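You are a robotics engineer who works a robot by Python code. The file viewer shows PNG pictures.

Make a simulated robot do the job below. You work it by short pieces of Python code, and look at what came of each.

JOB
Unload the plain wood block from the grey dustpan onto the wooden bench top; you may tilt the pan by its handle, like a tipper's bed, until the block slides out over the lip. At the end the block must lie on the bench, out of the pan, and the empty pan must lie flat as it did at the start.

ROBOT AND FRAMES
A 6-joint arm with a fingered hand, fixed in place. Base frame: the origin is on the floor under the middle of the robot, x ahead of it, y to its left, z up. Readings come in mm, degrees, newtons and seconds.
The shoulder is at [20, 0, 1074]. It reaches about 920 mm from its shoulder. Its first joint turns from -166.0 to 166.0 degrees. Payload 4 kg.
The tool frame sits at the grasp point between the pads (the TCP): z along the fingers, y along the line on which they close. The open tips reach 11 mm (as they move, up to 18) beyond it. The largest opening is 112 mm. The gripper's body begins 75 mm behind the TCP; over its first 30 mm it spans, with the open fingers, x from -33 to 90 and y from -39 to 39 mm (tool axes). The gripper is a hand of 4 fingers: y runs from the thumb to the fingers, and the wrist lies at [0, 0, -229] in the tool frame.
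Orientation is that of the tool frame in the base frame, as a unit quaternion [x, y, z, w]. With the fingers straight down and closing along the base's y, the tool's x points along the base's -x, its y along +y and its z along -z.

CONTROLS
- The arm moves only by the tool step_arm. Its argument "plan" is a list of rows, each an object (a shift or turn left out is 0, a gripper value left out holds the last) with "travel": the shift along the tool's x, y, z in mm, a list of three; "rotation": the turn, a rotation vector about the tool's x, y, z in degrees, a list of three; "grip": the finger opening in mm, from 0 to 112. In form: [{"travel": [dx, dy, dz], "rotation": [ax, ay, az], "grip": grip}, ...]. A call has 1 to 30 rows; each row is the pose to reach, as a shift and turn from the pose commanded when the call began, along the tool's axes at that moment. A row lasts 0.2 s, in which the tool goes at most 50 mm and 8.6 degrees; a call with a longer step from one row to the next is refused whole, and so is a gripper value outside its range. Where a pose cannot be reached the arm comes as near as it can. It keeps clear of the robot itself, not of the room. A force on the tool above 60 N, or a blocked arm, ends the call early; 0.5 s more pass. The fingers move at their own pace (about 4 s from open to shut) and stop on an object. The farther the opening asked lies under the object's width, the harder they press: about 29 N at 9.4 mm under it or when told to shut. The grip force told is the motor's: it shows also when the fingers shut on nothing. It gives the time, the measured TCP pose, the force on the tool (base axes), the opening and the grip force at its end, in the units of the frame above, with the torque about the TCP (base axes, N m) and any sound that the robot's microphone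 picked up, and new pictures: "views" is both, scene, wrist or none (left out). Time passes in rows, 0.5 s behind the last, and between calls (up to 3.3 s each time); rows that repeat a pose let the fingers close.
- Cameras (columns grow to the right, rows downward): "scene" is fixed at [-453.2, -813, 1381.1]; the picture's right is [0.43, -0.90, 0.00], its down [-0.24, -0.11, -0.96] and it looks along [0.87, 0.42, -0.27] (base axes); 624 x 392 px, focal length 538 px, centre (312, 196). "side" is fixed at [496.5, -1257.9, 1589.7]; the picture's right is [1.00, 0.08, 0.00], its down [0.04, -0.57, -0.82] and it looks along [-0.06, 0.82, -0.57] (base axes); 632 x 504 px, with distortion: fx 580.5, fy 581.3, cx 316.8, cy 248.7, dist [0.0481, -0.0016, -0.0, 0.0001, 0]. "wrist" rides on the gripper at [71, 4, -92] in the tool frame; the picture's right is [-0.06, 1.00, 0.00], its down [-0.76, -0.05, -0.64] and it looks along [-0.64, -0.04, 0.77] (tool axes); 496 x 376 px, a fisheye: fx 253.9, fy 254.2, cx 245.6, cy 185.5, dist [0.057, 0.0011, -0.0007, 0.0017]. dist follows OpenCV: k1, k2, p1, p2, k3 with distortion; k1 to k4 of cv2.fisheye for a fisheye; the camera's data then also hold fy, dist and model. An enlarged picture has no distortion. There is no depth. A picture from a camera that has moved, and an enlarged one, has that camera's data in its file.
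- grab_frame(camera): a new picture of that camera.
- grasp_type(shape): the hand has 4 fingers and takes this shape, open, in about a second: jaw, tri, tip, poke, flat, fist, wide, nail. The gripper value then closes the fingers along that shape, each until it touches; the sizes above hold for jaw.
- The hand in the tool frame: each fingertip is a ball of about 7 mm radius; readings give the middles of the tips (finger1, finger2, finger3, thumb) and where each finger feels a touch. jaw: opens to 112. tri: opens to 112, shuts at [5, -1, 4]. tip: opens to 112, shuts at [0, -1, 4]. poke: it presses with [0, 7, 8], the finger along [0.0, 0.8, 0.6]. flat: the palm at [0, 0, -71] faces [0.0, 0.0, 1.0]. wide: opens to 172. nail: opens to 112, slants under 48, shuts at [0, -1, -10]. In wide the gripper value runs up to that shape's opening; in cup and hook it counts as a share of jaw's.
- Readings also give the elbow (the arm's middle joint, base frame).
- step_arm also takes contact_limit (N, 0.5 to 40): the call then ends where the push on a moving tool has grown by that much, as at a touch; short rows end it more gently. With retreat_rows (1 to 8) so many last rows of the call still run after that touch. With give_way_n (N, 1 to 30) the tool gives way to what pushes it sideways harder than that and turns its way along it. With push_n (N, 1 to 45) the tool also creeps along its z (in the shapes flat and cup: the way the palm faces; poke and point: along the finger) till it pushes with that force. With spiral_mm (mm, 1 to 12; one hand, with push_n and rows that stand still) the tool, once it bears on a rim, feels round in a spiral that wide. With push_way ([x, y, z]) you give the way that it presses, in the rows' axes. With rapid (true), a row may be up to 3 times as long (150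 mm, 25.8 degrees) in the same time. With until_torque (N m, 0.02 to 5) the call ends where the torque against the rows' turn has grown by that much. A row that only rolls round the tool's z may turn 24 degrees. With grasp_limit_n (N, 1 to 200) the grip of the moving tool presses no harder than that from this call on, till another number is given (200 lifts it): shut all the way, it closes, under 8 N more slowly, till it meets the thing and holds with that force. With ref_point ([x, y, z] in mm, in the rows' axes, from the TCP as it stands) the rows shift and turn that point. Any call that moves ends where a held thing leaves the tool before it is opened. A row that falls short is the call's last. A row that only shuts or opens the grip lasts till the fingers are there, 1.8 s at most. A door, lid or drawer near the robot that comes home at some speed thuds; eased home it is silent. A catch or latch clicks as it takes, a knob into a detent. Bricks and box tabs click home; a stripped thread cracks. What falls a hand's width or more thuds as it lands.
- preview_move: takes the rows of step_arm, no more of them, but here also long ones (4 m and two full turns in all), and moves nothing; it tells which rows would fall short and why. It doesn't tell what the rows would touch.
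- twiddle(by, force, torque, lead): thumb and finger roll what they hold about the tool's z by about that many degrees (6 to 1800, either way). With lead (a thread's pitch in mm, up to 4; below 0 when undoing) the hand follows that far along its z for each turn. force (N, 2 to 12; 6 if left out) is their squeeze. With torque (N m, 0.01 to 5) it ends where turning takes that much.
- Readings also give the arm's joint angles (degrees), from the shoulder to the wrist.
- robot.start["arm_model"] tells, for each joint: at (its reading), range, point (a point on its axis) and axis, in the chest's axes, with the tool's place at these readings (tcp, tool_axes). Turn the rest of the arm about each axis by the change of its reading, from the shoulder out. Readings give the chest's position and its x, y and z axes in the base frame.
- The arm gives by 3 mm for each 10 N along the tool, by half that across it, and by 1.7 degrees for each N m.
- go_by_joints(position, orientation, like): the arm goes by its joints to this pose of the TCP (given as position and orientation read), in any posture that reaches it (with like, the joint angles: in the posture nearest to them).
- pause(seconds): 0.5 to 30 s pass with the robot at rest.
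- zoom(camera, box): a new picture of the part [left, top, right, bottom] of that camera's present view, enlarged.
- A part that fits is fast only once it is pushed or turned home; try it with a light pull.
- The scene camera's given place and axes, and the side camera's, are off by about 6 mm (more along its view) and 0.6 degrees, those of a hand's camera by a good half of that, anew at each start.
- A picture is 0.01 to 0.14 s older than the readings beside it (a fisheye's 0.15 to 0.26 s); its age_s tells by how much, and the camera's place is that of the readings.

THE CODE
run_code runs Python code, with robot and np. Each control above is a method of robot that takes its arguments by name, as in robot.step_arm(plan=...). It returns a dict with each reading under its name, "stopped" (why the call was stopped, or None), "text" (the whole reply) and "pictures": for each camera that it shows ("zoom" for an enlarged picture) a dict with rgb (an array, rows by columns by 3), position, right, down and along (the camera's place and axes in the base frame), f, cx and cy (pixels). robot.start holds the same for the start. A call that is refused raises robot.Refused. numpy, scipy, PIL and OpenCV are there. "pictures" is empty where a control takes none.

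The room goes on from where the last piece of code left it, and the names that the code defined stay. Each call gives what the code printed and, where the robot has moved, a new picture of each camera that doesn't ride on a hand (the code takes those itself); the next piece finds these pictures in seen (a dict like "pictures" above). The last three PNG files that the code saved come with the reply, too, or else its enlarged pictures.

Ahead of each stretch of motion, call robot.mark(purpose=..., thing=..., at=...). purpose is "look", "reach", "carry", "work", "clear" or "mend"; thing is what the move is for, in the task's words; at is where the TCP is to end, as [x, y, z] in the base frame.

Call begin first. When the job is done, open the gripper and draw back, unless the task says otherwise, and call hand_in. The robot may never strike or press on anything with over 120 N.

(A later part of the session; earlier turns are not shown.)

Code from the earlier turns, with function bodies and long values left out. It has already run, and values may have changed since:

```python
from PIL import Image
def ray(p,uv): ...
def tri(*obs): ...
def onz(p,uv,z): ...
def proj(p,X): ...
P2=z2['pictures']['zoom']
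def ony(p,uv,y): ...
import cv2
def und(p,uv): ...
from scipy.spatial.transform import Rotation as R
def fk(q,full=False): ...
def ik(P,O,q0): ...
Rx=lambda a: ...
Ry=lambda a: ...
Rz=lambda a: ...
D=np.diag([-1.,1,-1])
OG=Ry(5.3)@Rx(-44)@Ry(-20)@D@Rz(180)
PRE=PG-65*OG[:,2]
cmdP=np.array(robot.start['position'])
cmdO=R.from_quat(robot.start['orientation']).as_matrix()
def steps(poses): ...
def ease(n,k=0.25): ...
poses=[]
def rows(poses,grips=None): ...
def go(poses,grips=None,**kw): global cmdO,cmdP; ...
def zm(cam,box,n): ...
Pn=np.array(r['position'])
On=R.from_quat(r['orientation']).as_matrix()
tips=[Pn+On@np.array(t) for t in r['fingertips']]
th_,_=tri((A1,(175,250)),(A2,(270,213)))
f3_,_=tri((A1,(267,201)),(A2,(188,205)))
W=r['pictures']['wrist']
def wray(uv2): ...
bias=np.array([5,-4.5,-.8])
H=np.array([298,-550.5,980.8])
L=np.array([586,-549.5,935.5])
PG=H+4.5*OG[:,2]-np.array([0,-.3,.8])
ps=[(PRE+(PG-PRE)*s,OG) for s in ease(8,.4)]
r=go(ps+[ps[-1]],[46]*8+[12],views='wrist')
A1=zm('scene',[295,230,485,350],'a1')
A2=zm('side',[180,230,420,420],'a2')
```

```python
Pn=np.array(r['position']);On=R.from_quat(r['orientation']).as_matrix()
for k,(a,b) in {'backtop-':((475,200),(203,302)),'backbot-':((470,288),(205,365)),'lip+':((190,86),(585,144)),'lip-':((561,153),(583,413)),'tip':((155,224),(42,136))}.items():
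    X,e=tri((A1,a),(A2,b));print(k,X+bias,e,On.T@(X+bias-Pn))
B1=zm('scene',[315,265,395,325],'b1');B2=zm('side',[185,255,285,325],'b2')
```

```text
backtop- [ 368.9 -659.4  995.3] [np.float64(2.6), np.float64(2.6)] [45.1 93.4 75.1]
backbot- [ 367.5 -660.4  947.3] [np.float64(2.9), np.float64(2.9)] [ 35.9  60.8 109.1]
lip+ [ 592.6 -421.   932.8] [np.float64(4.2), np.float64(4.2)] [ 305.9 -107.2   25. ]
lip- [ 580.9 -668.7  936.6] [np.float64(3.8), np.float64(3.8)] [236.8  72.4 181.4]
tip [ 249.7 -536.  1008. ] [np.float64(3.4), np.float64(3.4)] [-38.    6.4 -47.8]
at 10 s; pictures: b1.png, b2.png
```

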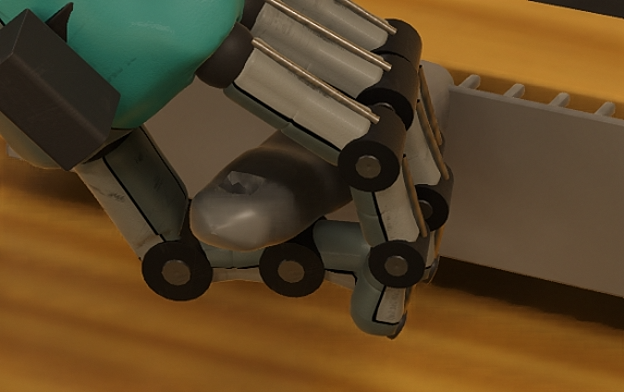

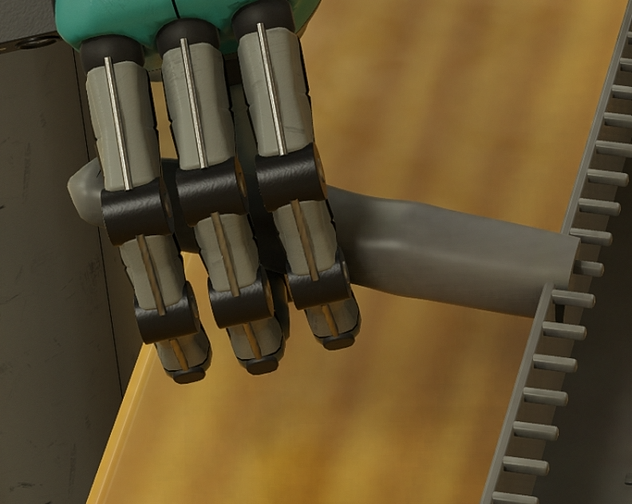

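```python
H2=np.array([299,-539,980.8])
for roll in (44,52,58,64):
  for rel in (0,6,12,20):
    O=Rz(-2.5)@Ry(5.3)@Rx(-roll)@Ry(-rel)@D@Rz(180);P=H2-3*O[:,2]
    q0,e=ik(P,O,r['joint angles']);pt=fk(q0,True)[2];s=f'roll{roll} rel{rel} {q0} {e:.0f} j5{pt[4]} j6{pt[5]}|'
    for dx,dy in ((60,0),(45,0)):
        q=q0;mx=None
        for th in range(0,60,1):
            q,e=ik(L+[dx,dy,0]+Ry(th)@(P-L),Ry(th)@O,q)
            if e>1:break
            mx=th
        s+=f' dx{dx}:{mx}'
    print(s)
```

```text
roll44 rel0 [ 46.4  39.3   0.  102.7  33.3   5.7  30.7] 0 j5[ 324.8 -320.4 1198. ] j6[ 321.5 -378.8 1146.8]| dx60:24 dx45:25
roll44 rel6 [ 49.6  37.    0.  106.6  26.3   0.   29.6] 0 j5[ 296.6 -324.8 1204.2] j6[ 297.3 -378.6 1148.2]| dx60:27 dx45:29
roll44 rel12 [ 53.2  35.3   0.  109.8  18.7  -5.3  27.1] 0 j5[ 267.8 -331.4 1207.9] j6[ 273.1 -380.2 1147.7]| dx60:30 dx45:32
roll44 rel20 [ 58.8  34.    0.  112.9   7.7 -11.5  21.9] 0 j5[ 228.3 -343.6 1208.6] j6[ 241.3 -385.  1144.2]| dx60:33 dx45:35
roll52 rel0 [ 43.9  40.8   0.  107.3  39.1  -4.7  35.9] 0 j5[ 331.2 -299.7 1174. ] j6[ 320.3 -357.1 1122.9]| dx60:29 dx45:31
roll52 rel6 [ 47.   38.5   0.  111.2  32.4 -11.   34. ] 0 j5[ 303.8 -304.4 1181. ] j6[ 296.  -357.  1124.4]| dx60:33 dx45:35
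roll52 rel12 [ 50.7  36.7   0.  114.4  24.8 -17.   30.5] 0 j5[ 275.4 -311.9 1185.9] j6[ 271.9 -359.  1124.3]| dx60:35 dx45:37
roll52 rel20 [ 56.6  35.2   0.  117.4  12.7 -23.7  23.1] 0 j5[ 235.1 -326.  1188.9] j6[ 240.1 -364.6 1121.7]| dx60:38 dx45:40
roll58 rel0 [ 42.1  42.7   0.  110.1  44.4 -11.9  40.9] 0 j5[ 336.6 -285.7 1152.4] j6[ 319.  -343.1 1103.1]| dx60:34 dx45:36
roll58 rel6 [ 45.1  40.5   0.  114.1  38.1 -18.8  38.7] 0 j5[ 310.1 -290.6 1159.9] j6[ 294.8 -343.1 1104.7]| dx60:37 dx45:39
roll58 rel12 [ 48.7  38.6   0.  117.2  30.5 -25.3  34.5] 0 j5[ 282.1 -298.6 1165.9] j6[ 270.7 -345.3 1104.9]| dx60:40 dx45:42
roll58 rel20 [ 54.9  36.9   0.  120.2  17.5 -32.8  25.4] 0 j5[ 241.4 -314.3 1171.3] j6[ 239.  -351.5 1103.1]| dx60:42 dx45:44
roll64 rel0 [ 40.3  45.4   0.  112.3  50.7 -18.4  46.9] 0 j5[ 342.2 -273.3 1127.4] j6[ 317.6 -331.3 1081.9]| dx60:39 dx45:41
roll64 rel6 [ 43.1  43.3   0.  116.3  45.  -25.8  44.7] 0 j5[ 316.9 -278.1 1135.1] j6[ 293.4 -331.3 1083.6]| dx60:42 dx45:45
roll64 rel12 [ 46.7  41.4   0.  119.5  37.8 -33.1  40.3] 0 j5[ 290.  -286.3 1142.2] j6[ 269.2 -333.7 1084.2]| dx60:44 dx45:46
roll64 rel20 [ 52.9  39.3   0.  122.5  24.  -41.6  29.5] 0 j5[ 249.4 -303.5 1150.6] j6[ 237.6 -340.3 1083.2]| dx60:47 dx45:49
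at 10 s; pictures: none, as the robot has not moved
```

```python
H2=np.array([302,-540,980.4])
OG=Rz(-2.3)@Ry(5.3)@Rx(-60)@Ry(-3)@D@Rz(180);PG=H2-3*OG[:,2]
def blend(a,b,s):
    return (a[0]+(b[0]-a[0])*s, a[1]@R.from_rotvec(R.from_matrix(a[1].T@b[1]).as_rotvec()*s).as_matrix())
robot.mark(purpose='mend',thing='dustpan handle',at=[float(v) for v in PG])
cur=(cmdP,cmdO)
ps=[cur]+[blend(cur,(PG,OG),s) for s in ease(7,.4)]
r=go(ps,[44]*8,views='wrist')
Image.fromarray(r['pictures']['wrist']['rgb']).resize((992,752),Image.LANCZOS).save('w.png')
A1=zm('scene',[295,230,485,350],'a1');A2=zm('side',[180,230,420,420],'a2')
```

```text
t: 12.6
position: [302.0, -537.9, 983.9]
orientation: [0.865, 0.02, -0.026, 0.5]
force: [-0.1, 0.2, -0.8]
moment: [0.0, 0.01, 0.01]
width: 44.4
finger_force: 0.1
shape: jaw
fingertips: [[18.6, 29.3, 4.0], [0.0, 28.7, 5.0], [-18.2, 29.2, 4.3], [0.3, -29.6, 3.1]]
joint angles: [42.9, 42.3, 0.0, 112.5, 43.1, -17.5, 41.1]
elbow: [233.4, -195.6, 1336.8]
joints allow a turn about the tool's z of: [130.0, -210.0]
chest position: [0.3, -0.1, 1074.5]
chest axes: [[1.0, 0.0, 0.0], [0.0, 1.0, 0.0], [0.0, 0.0, 1.0]]
at 13 s; pictures: scene, side, w.png, a1.png, a2.png
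```

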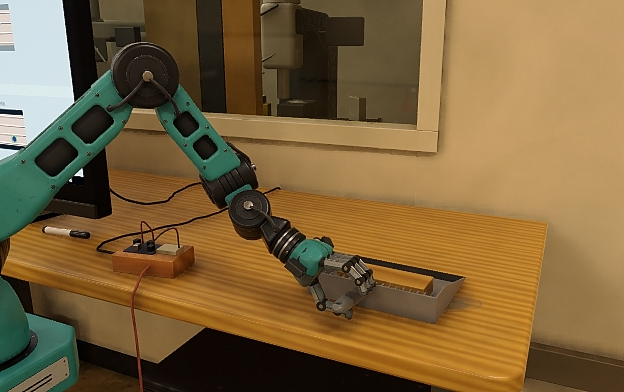

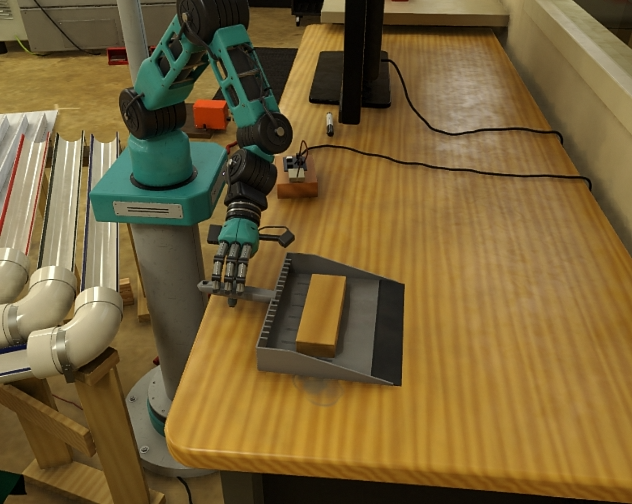

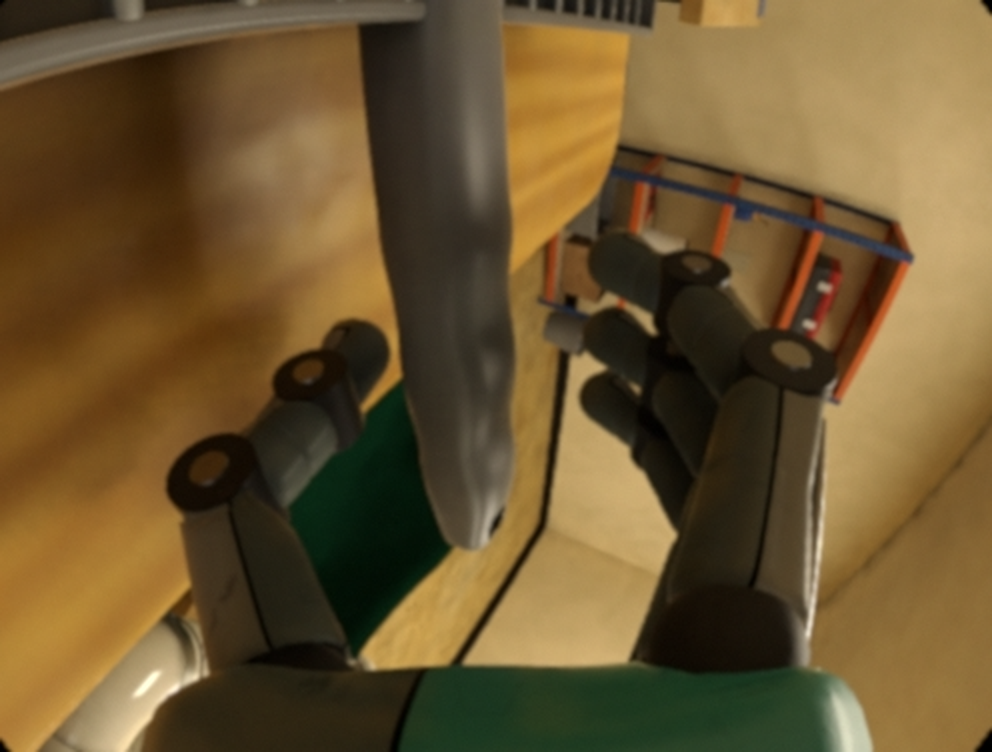

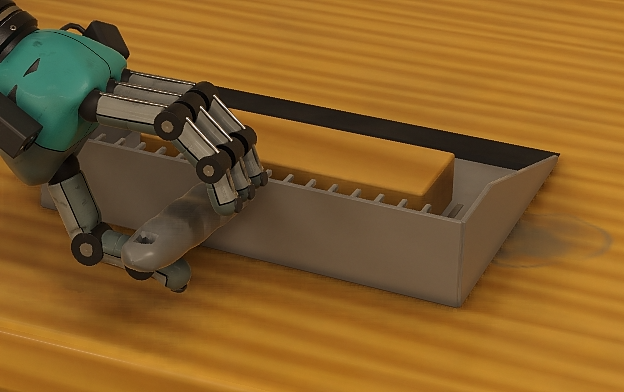

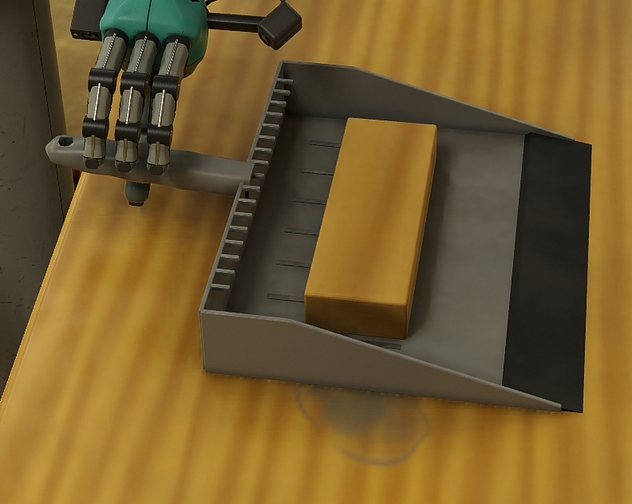

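```python
Pn=np.array(r['position']);On=R.from_quat(r['orientation']).as_matrix()
tips=[Pn+On@np.array(t) for t in r['fingertips']]
M={}
for k,(a,b) in {'backtop-':((463,222),(201,311)),'backbot-':((459,306),(204,370)),'lip-':((560,153),(582,412)),'hole':((145,237),(66,142)),'thumb':((176,277),(137,191)),'f3':((225,202),(94,156))}.items():
    X,e=tri((A1,a),(A2,b));M[k]=X+bias;print(k,X+bias,e,On.T@(X+bias-Pn))
print(tips[3],tips[2])
bp=onz(A2,(281,61),onz(P2,(263,75),983)[2]);b0=onz(P2,(263,75),983)
M['backtop+']=np.array([366.3,-424.2,983.1])+bias+bp-b0;print(M['backtop+'])
v=M['backtop+']-M['backtop-'];print('yaw',np.degrees(np.arctan2(-v[0],v[1])),(M['backtop+']+M['backtop-'])/2)
B1=zm('scene',[315,265,395,325],'b1');B2=zm('side',[185,255,285,325],'b2')
```

```text
backtop- [ 366.3 -654.7  983.5] [np.float64(2.5), np.float64(2.5)] [63.2 61.8 99.8]
backbot- [ 365.5 -655.7  937.5] [np.float64(2.5), np.float64(2.5)] [ 65.4  22.4 123.6]
lip- [ 580.4 -668.1  936.7] [np.float64(3.7), np.float64(3.7)] [279.7  41.1 129.4]
hole [ 260.7 -526.   995. ] [np.float64(2.5), np.float64(2.5)] [-41.8   1.2 -14.8]
thumb [ 301.9 -525.4  955.5] [np.float64(1.1), np.float64(1.1)] [  1.8 -30.8   3.4]
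f3 [ 286.4 -556.3 1009. ] [np.float64(1.9), np.float64(1.9)] [-17.3  30.    3.9]
[ 300.4 -525.8  956.7] [ 285.5 -556.3 1008.2]
[ 381.5 -411.6  982.3]
yaw -3.564842677595763 [ 373.9 -533.1  982.9]
at 13 s; pictures: b1.png, b2.png
```

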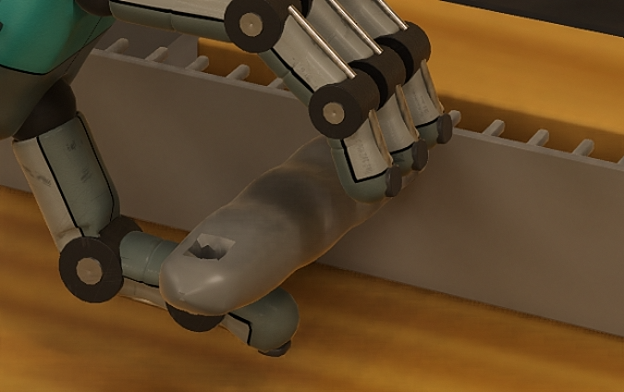

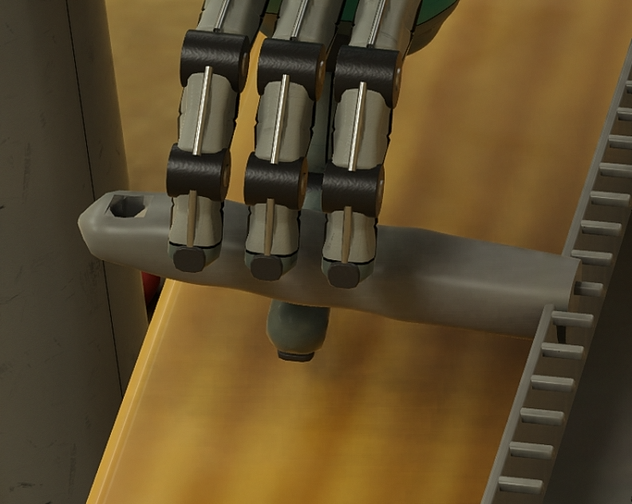

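```python
H2=np.array([304,-528.9,980.5]);yaw0=-3.55
OG=Rz(yaw0)@Ry(5.3)@Rx(-60)@Ry(-3)@D@Rz(180);PG=H2-3.2*OG[:,2]-np.array([0,0,1.])
robot.mark(purpose='mend',thing='dustpan handle',at=[float(v) for v in PG])
cur=(cmdP,cmdO)
ps=[blend(cur,(PG,OG),s) for s in (.3,.75,1,1,1)]
r=go(ps,[44,44,38,38,14],views='wrist')
Image.fromarray(r['pictures']['wrist']['rgb']).resize((992,752),Image.LANCZOS).save('w.png')
A1=zm('scene',[295,230,485,350],'a1');A2=zm('side',[180,230,420,420],'a2')
```

```text
t: 15.2
position: [302.5, -528.3, 982.3]
orientation: [0.865, 0.009, -0.033, 0.5]
force: [0.2, -0.3, -1.7]
mean force: [-0.15, -0.31, 0.09]
moment: [-0.03, 0.0, -0.03]
width: 13.1
finger_force: 0.0
shape: jaw
fingertips: [[18.9, 11.8, 4.1], [0.1, 13.7, 3.9], [-19.2, 11.8, 4.5], [-0.3, -13.6, 3.3]]
touch: [-, -, -, [0.2, -15.9, -16.7]]
joint angles: [41.1, 42.7, 0.0, 113.2, 45.4, -16.3, 44.2]
elbow: [240.8, -191.6, 1334.4]
joints allow a turn about the tool's z of: [120.0, -210.0]
chest position: [0.3, -0.1, 1074.5]
chest axes: [[1.0, 0.0, 0.0], [0.0, 1.0, 0.0], [0.0, 0.0, 1.0]]
stopped in row 5: the held thing left the tool; the commanded pose is now the measured one
at 16 s; pictures: scene, side, w.png, a1.png, a2.png
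```

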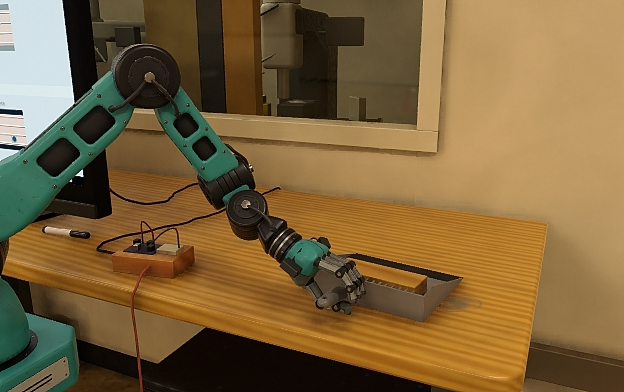

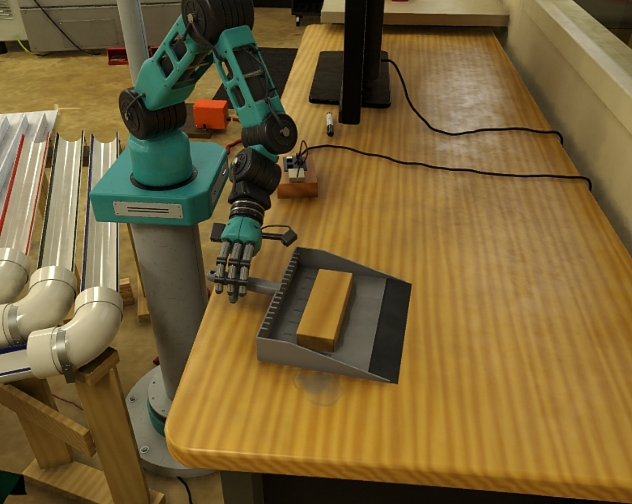

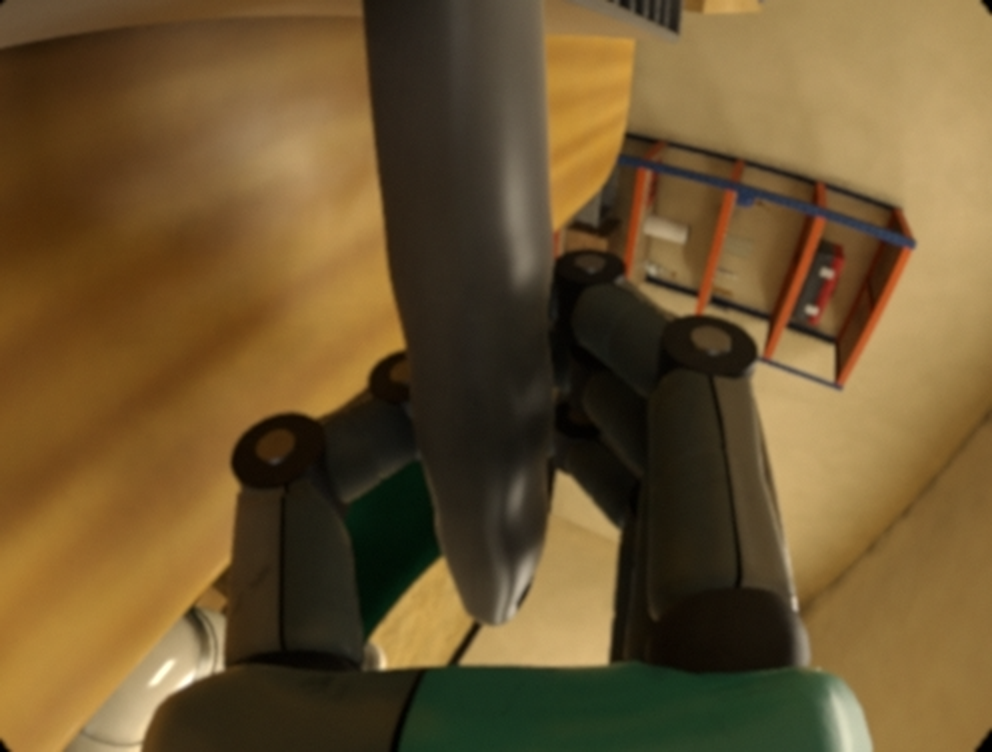

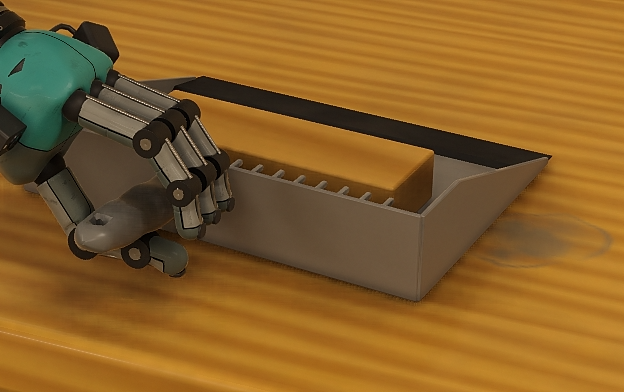

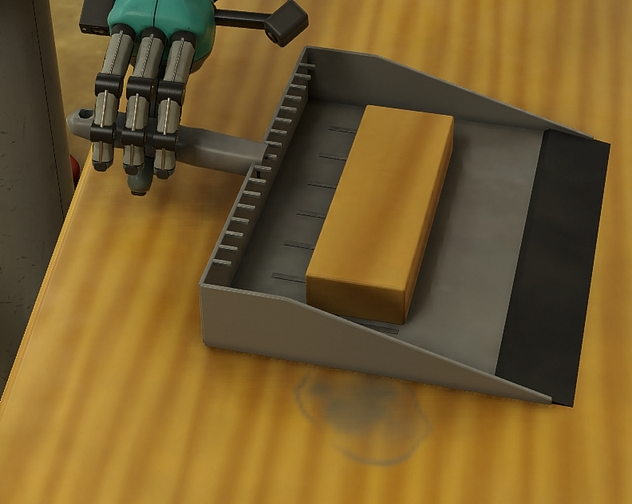

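```python
Pn=np.array(r['position']);On=R.from_quat(r['orientation']).as_matrix()
for k,(a,b) in {'backtop-':((421,215),(201,285)),'backbot-':((418,301),(204,345)),'lip-':((551,157),(573,406)),'lip+':((201,76),(610,143)),'hole':((101,219),(87,115))}.items():
    X,e=tri((A1,a),(A2,b));M[k]=X+bias;print(k,X+bias,e,On.T@(X+bias-Pn))
v=M['lip+']-M['lip-'];print('yaw',np.degrees(np.arctan2(-v[0],v[1])),(M['lip+']+M['lip-'])/2)
B1=zm('scene',[305,260,385,320],'b1');B2=zm('side',[195,250,295,320],'b2')
```

```text
backtop- [ 363.1 -634.3  984.1] [np.float64(2.9), np.float64(2.9)] [62.2 57.5 88. ]
backbot- [ 362.2 -635.5  937. ] [np.float64(2.6), np.float64(2.6)] [ 64.5  17.2 112.6]
lip- [ 575.6 -663.5  935.4] [np.float64(3.4), np.float64(3.4)] [277.9  40.3 127.2]
lip+ [ 609.4 -422.1  934.8] [np.float64(3.6), np.float64(3.6)] [307.5 -79.2 -83.1]
hole [ 268.  -499.5  995.9] [np.float64(2.1), np.float64(2.1)] [-35.9  -4.3 -30.1]
yaw -7.985754567394443 [ 592.5 -542.8  935.1]
at 16 s; pictures: b1.png, b2.png
```

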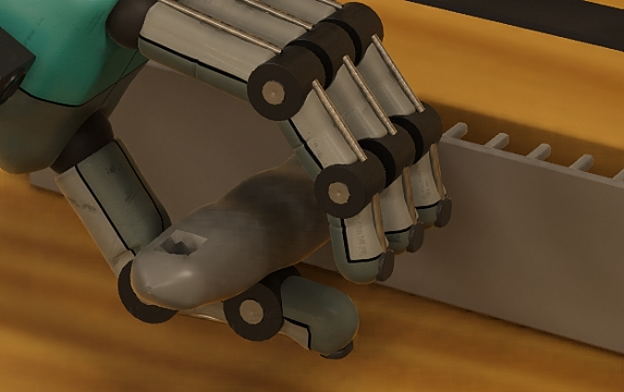

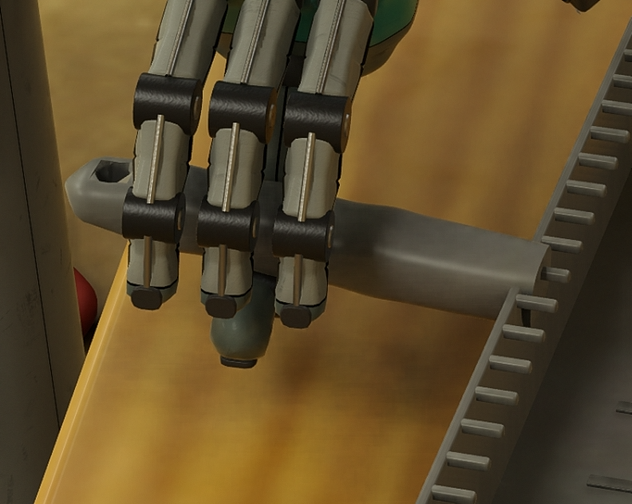

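```python
g=robot.grab_frame(camera='wrist');print(g['text']);W=g['pictures']['wrist']
def wproj(p,X):
    v=np.array(X)-p['position'];c=np.array([[[v@p['right'],v@p['down'],v@p['along']]]])
    K=np.array([[p['f'],0,p['cx']],[0,p['fy'],p['cy']],[0,0,1]])
    return cv2.fisheye.projectPoints(c,np.zeros(3),np.zeros(3),K,p['dist'])[0][0,0]
hole0=np.array([252.3,-546.2,995.9])
ax0=[np.array([x,-546.2,989.2 if x<240 else 980.9-(x-297)*0.09]) for x in (238.3,270,290,310,330,365)]
ax=[M['hole']+Rz(-8)@(a-hole0) for a in ax0]
for a in ax:print(a,On.T@(a-Pn))
tips=[Pn+On@np.array(t) for t in r['fingertips']]+[Pn+On@np.array([0.2,-15.9,-16.7])]
for p,n in ((B1,'b1'),(B2,'b2'),(W,'w')):
    im=cv2.resize(p['rgb'],None,fx=2,fy=2,interpolation=cv2.INTER_CUBIC)
    for X,c in [(a,(255,0,0)) for a in ax]+[(t,(0,255,0)) for t in tips]:
        uv=wproj(p,X) if n=='w' else proj(p,X-bias)
        cv2.circle(im,tuple(int(v) for v in uv*2+.5),4,c,-1)
    Image.fromarray(im).save(n+'.png')
```

```text
taken
[ 254.1 -497.5  989.2] [-49.3 -11.7 -27.8]
[ 285.5 -501.9  983.4] [-17.5 -13.1 -22.5]
[ 305.3 -504.7  981.6] [  2.4 -12.3 -20.2]
[ 325.1 -507.5  979.8] [ 22.4 -11.5 -17.8]
[ 344.9 -510.3  978. ] [ 42.3 -10.7 -15.5]
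[ 379.6 -515.1  974.8] [ 77.2  -9.3 -11.4]
at 16 s; pictures: b1.png, b2.png, w.png
```

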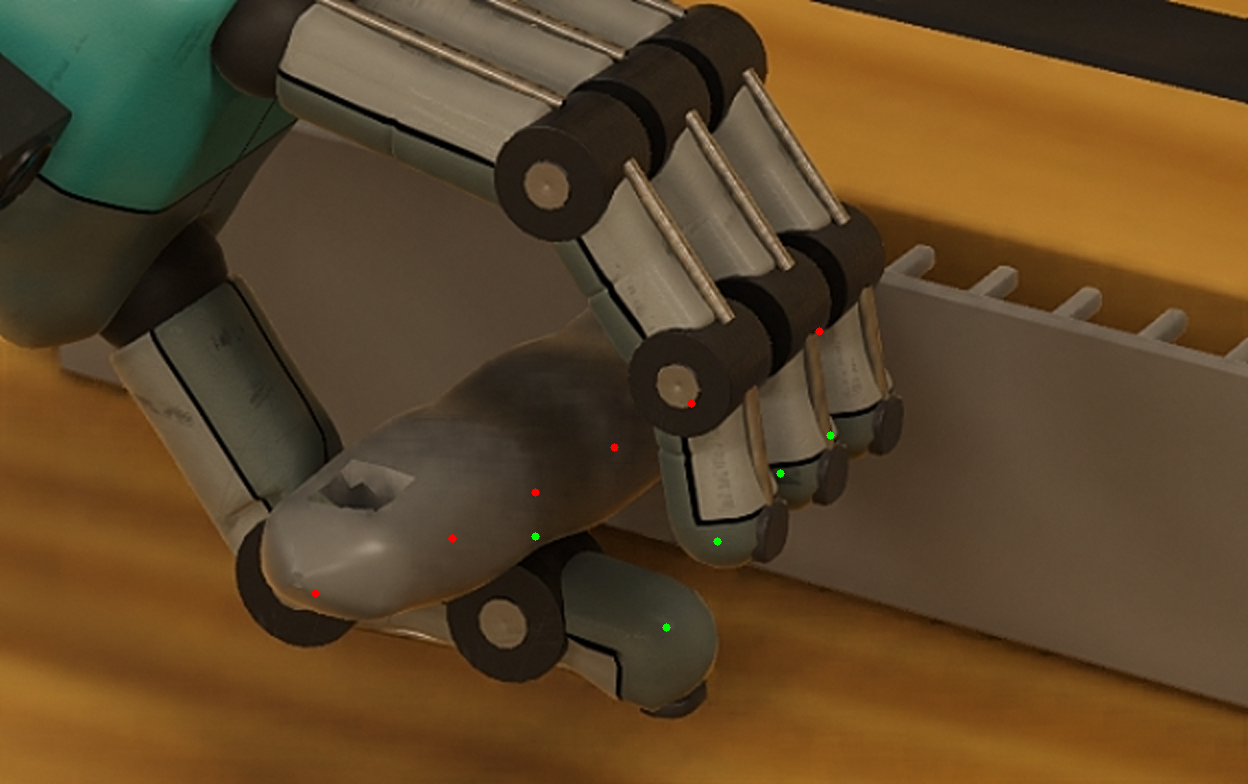

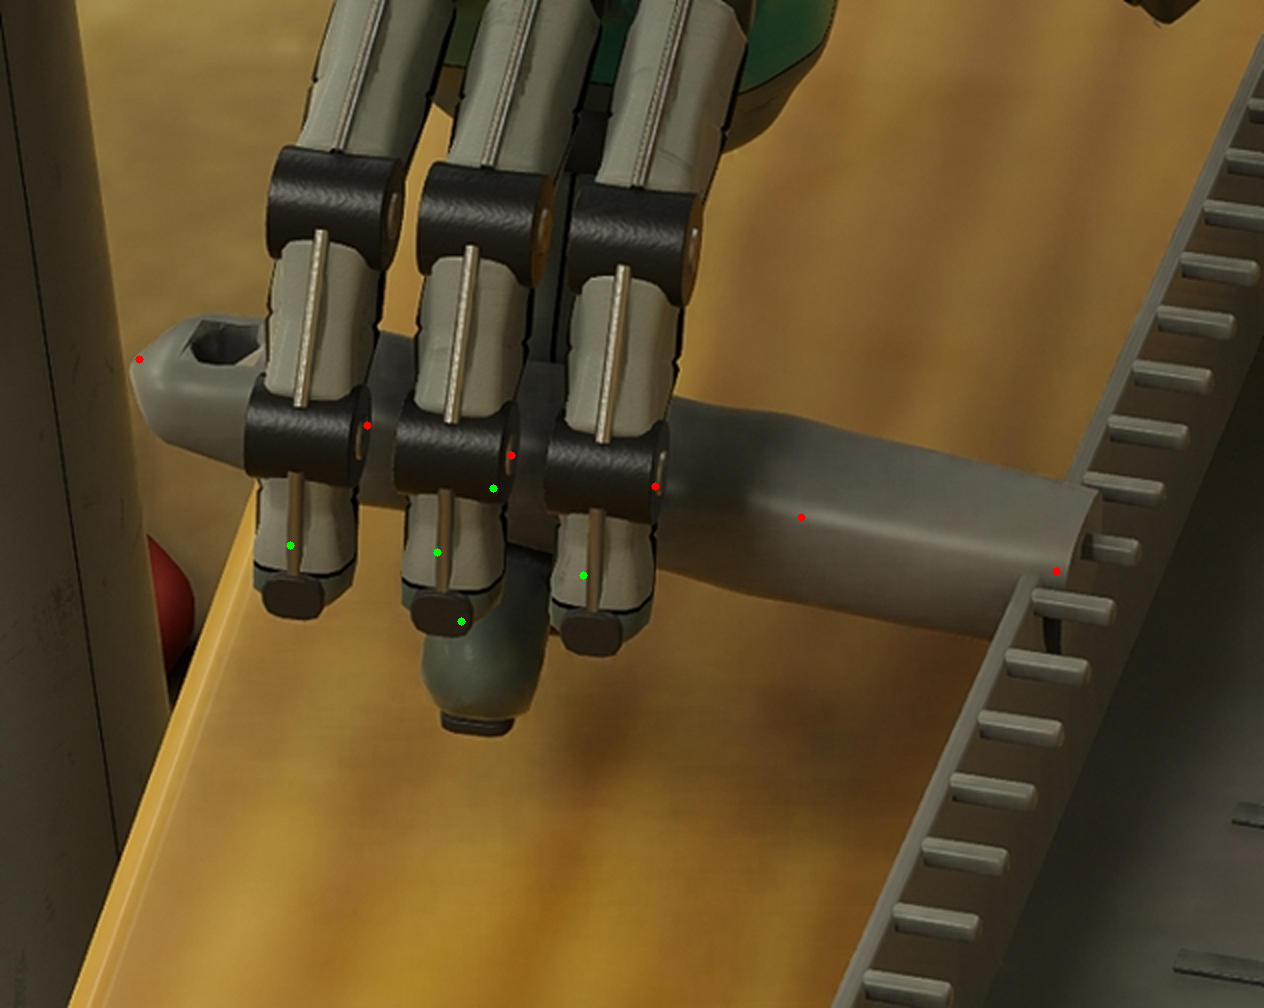

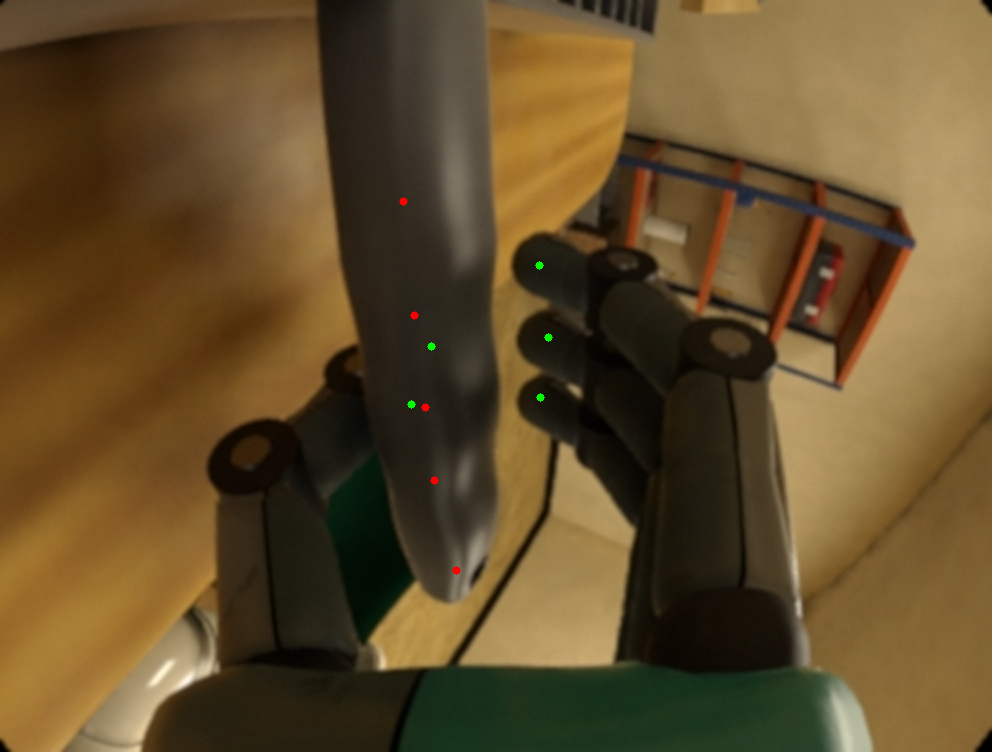

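```python
H2=np.array([308,-505.1,983.6]);yaw0=-8
OG=Rz(yaw0)@Ry(5.3)@Rx(-62)@Ry(0)@D@Rz(180);PG=H2-5.5*OG[:,2]
robot.mark(purpose='mend',thing='dustpan handle',at=[float(v) for v in PG])
cur=(cmdP,cmdO)
ps=[cur]+[blend(cur,(PG,OG),s) for s in ease(5,.4)]
r=go(ps,[36]*6)
def wrist():
    global W
    W=robot.grab_frame(camera='wrist')['pictures']['wrist'];Image.fromarray(W['rgb']).resize((992,752),Image.LANCZOS).save('w.png')
wrist()
B1=zm('scene',[300,260,380,320],'b1');B2=zm('side',[195,245,295,315],'b2')
```

```text
t: 17.6
position: [308.2, -500.7, 986.1]
orientation: [0.857, -0.035, -0.075, 0.509]
force: [0.5, 0.4, -0.7]
moment: [0.03, 0.0, 0.01]
width: 36.4
finger_force: 0.1
shape: jaw
fingertips: [[19.1, 24.5, 5.2], [-0.2, 23.7, 4.8], [-18.9, 24.7, 4.0], [0.2, -25.4, 2.0]]
joint angles: [34.5, 44.6, 0.0, 111.9, 54.7, -7.9, 51.8]
elbow: [267.3, -169.8, 1325.6]
joints allow a turn about the tool's z of: [120.0, -220.0]
chest position: [0.3, -0.1, 1074.5]
chest axes: [[1.0, 0.0, 0.0], [0.0, 1.0, 0.0], [0.0, 0.0, 1.0]]
at 18 s; pictures: scene, side, w.png, b1.png, b2.png
```

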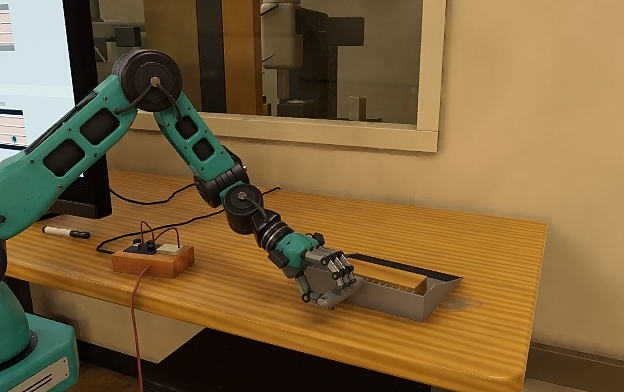

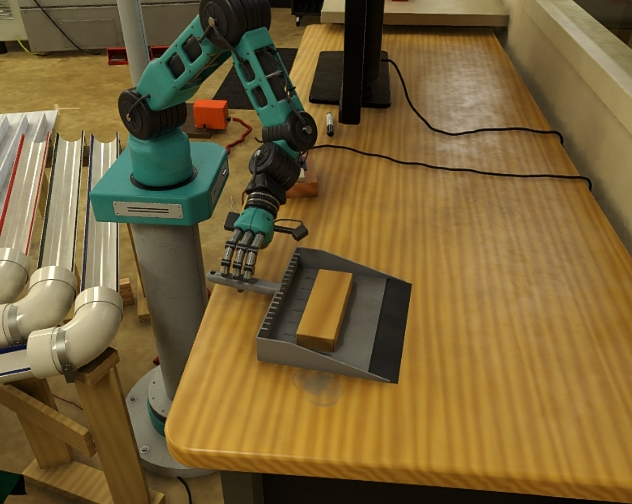

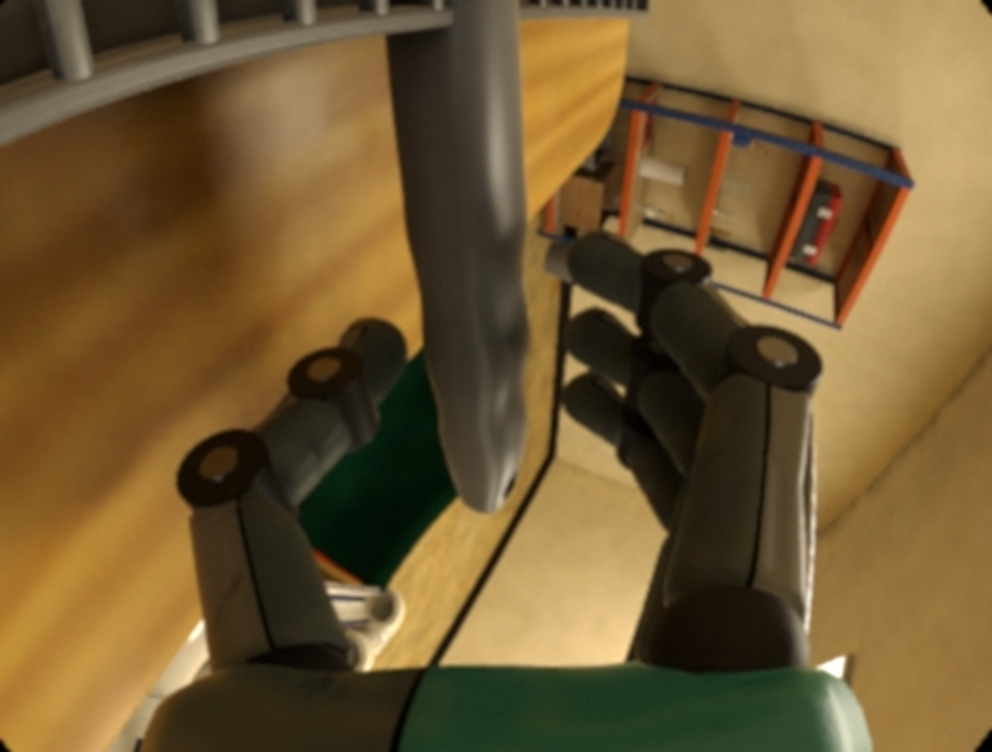

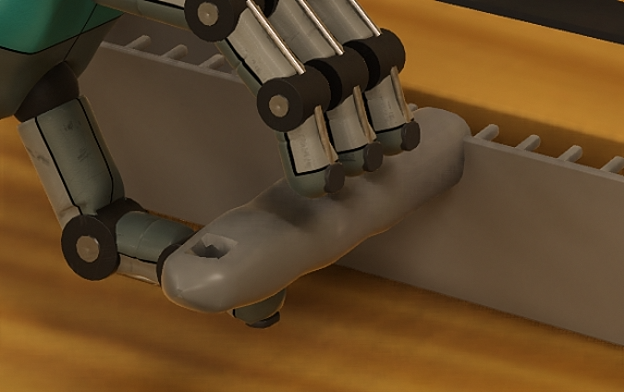

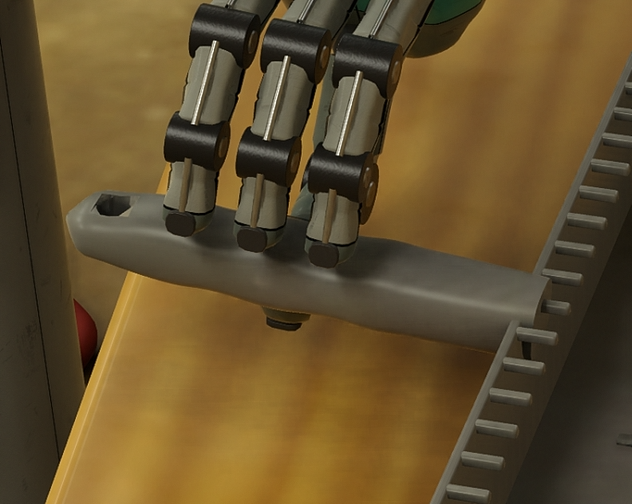

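```python
PG=PG+OG@np.array([0,-2,-2.])
robot.mark(purpose='mend',thing='dustpan handle',at=[float(v) for v in PG])
r=go([(PG,OG)]*3,[36,36,0],grasp_limit_n=9)
wrist()
B1=zm('scene',[300,260,380,320],'b1');B2=zm('side',[195,245,295,315],'b2')
```

```text
t: 19.4
position: [310.7, -496.4, 985.8]
orientation: [0.856, -0.035, -0.075, 0.51]
force: [-0.5, 0.3, 1.2]
mean force: [0.09, 0.34, 0.52]
moment: [-0.07, -0.02, -0.01]
width: 23.5
finger_force: 9.2
shape: jaw
fingertips: [[18.6, 16.6, 5.0], [-0.1, 17.0, 4.7], [-18.8, 16.9, 4.8], [0.3, -20.0, 2.8]]
touch: [[18.8, 13.2, 7.4], [-0.4, 13.4, 7.2], [-19.4, 11.8, 6.5], [0.6, -15.2, 2.1]]
joint angles: [34.1, 44.6, 0.0, 112.3, 55.0, -7.9, 52.4]
elbow: [268.4, -167.3, 1321.9]
joints allow a turn about the tool's z of: [120.0, -220.0]
chest position: [0.3, -0.1, 1074.5]
chest axes: [[1.0, 0.0, 0.0], [0.0, 1.0, 0.0], [0.0, 0.0, 1.0]]
at 19 s; pictures: scene, side, w.png, b1.png, b2.png
```

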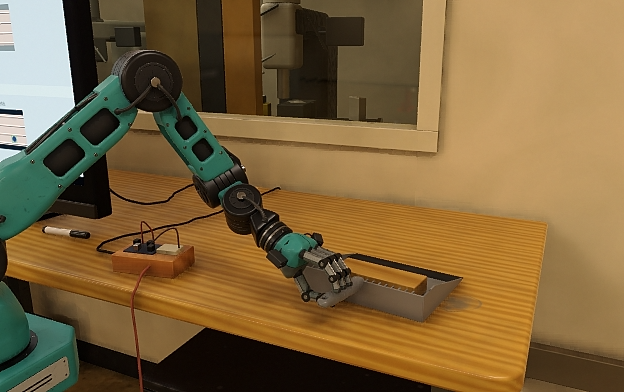

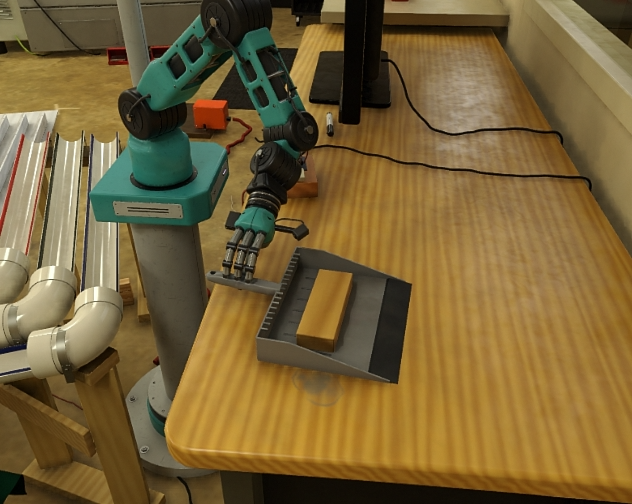

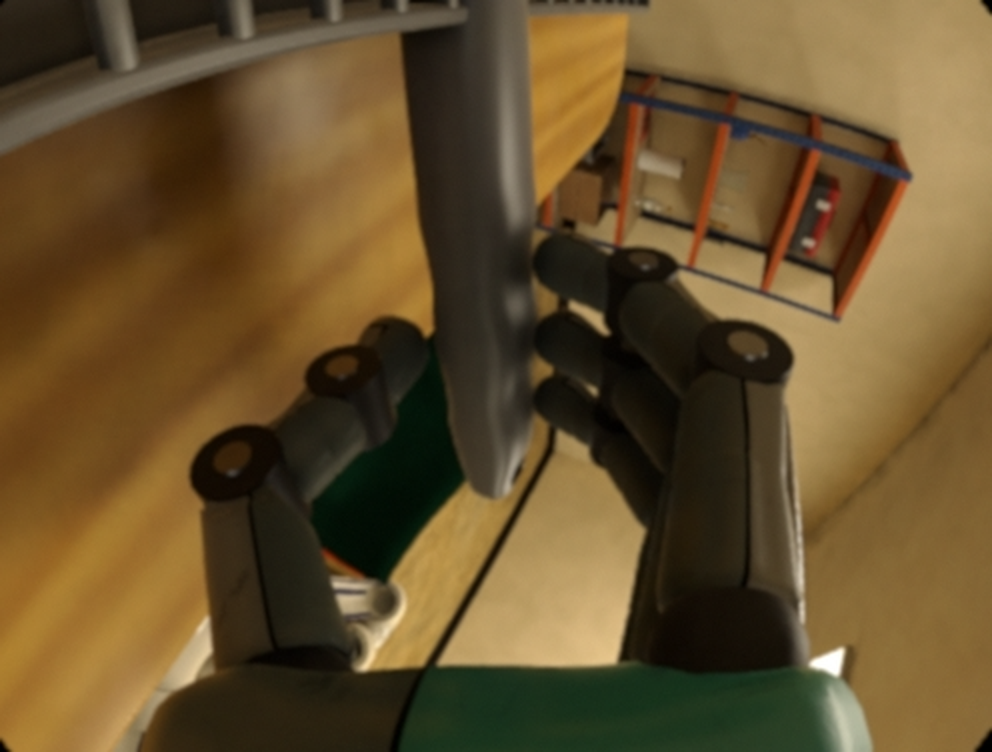

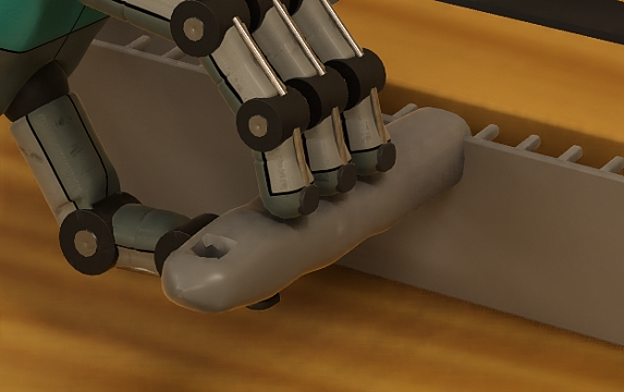

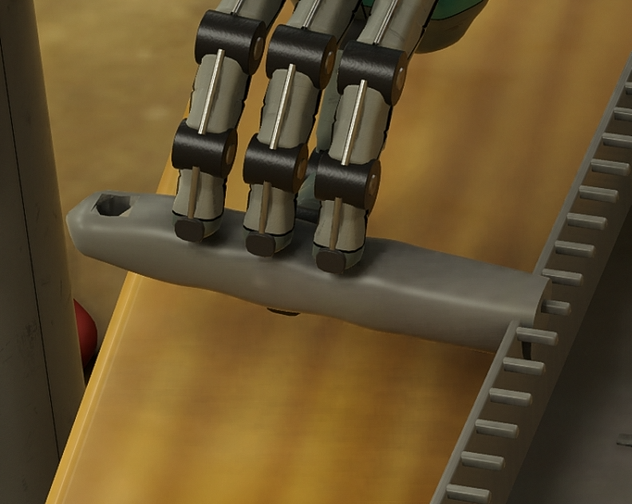

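```python
C1=zm('scene',[265,215,365,320],'c1');C2=zm('side',[215,185,335,295],'c2')
print(W['position'],proj(C1,W['position']-bias),proj(C2,W['position']-bias),C1['f'],C2['f'])
```

```text
[ 394.5 -430.6 1024.8] [331.3 125.7] [395.6 241. ] 2010.4 2664.8
at 19 s; pictures: c1.png, c2.png
```

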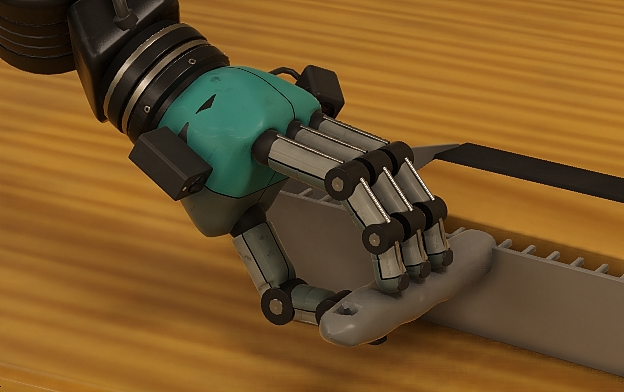

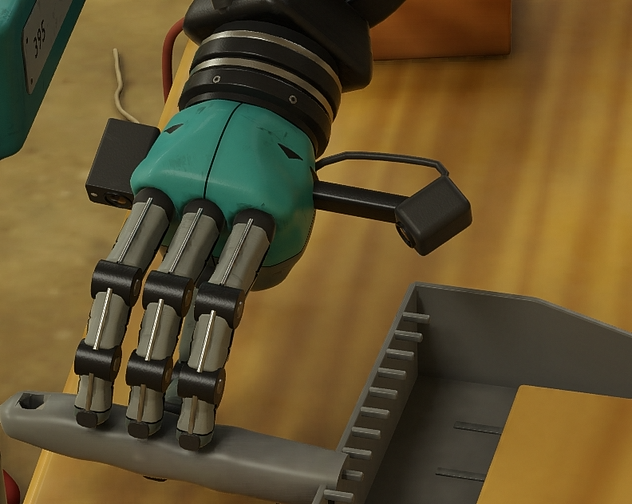

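```python
Pn=np.array(r['position']);On=R.from_quat(r['orientation']).as_matrix()
print('cmd-meas',cmdP-Pn)
H3=Pn+On@np.array([0,.5,7.5])
OG=Rz(yaw0)@Ry(5.3)@Rx(-73)@D@Rz(180);PG=H3-OG@np.array([0,-1.2,3.7])+0.3*(cmdP-Pn)
print(H3,PG)
robot.mark(purpose='mend',thing='dustpan handle',at=[float(v) for v in PG])
cur=(cmdP,cmdO)
ps=[cur]+[blend(cur,(PG,OG),s) for s in (.3,.75,1,1,1)]
r=go(ps,[33]*5+[0],grasp_limit_n=12)
wrist()
B1=zm('scene',[285,250,385,325],'b1');B2=zm('side',[195,245,295,315],'b2')
```

```text
cmd-meas [-1.5 -1.2 -0.5]
[ 309.5 -503.1  982.7] [ 309.7 -500.4  984.8]
t: 22.7
position: [310.7, -499.7, 984.7]
orientation: [0.804, -0.027, -0.076, 0.589]
force: [-0.2, 0.3, 0.3]
mean force: [-0.04, -0.15, 0.63]
moment: [-0.08, 0.03, 0.01]
width: 21.0
finger_force: 12.3
shape: jaw
fingertips: [[18.9, 16.7, 4.3], [0.7, 15.8, 4.7], [-18.5, 16.3, 4.1], [0.2, -19.6, 3.0]]
touch: [[19.1, 11.2, 6.5], [0.1, 10.8, 6.3], [-18.7, 11.3, 6.1], [0.4, -13.1, 1.7]]
joint angles: [31.7, 51.2, 0.0, 114.2, 66.9, -16.0, 63.2]
elbow: [297.9, -170.1, 1289.5]
joints allow a turn about the tool's z of: [110.0, -230.0]
chest position: [0.3, -0.1, 1074.5]
chest axes: [[1.0, 0.0, 0.0], [0.0, 1.0, 0.0], [0.0, 0.0, 1.0]]
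at 23 s; pictures: scene, side, w.png, b1.png, b2.png
```

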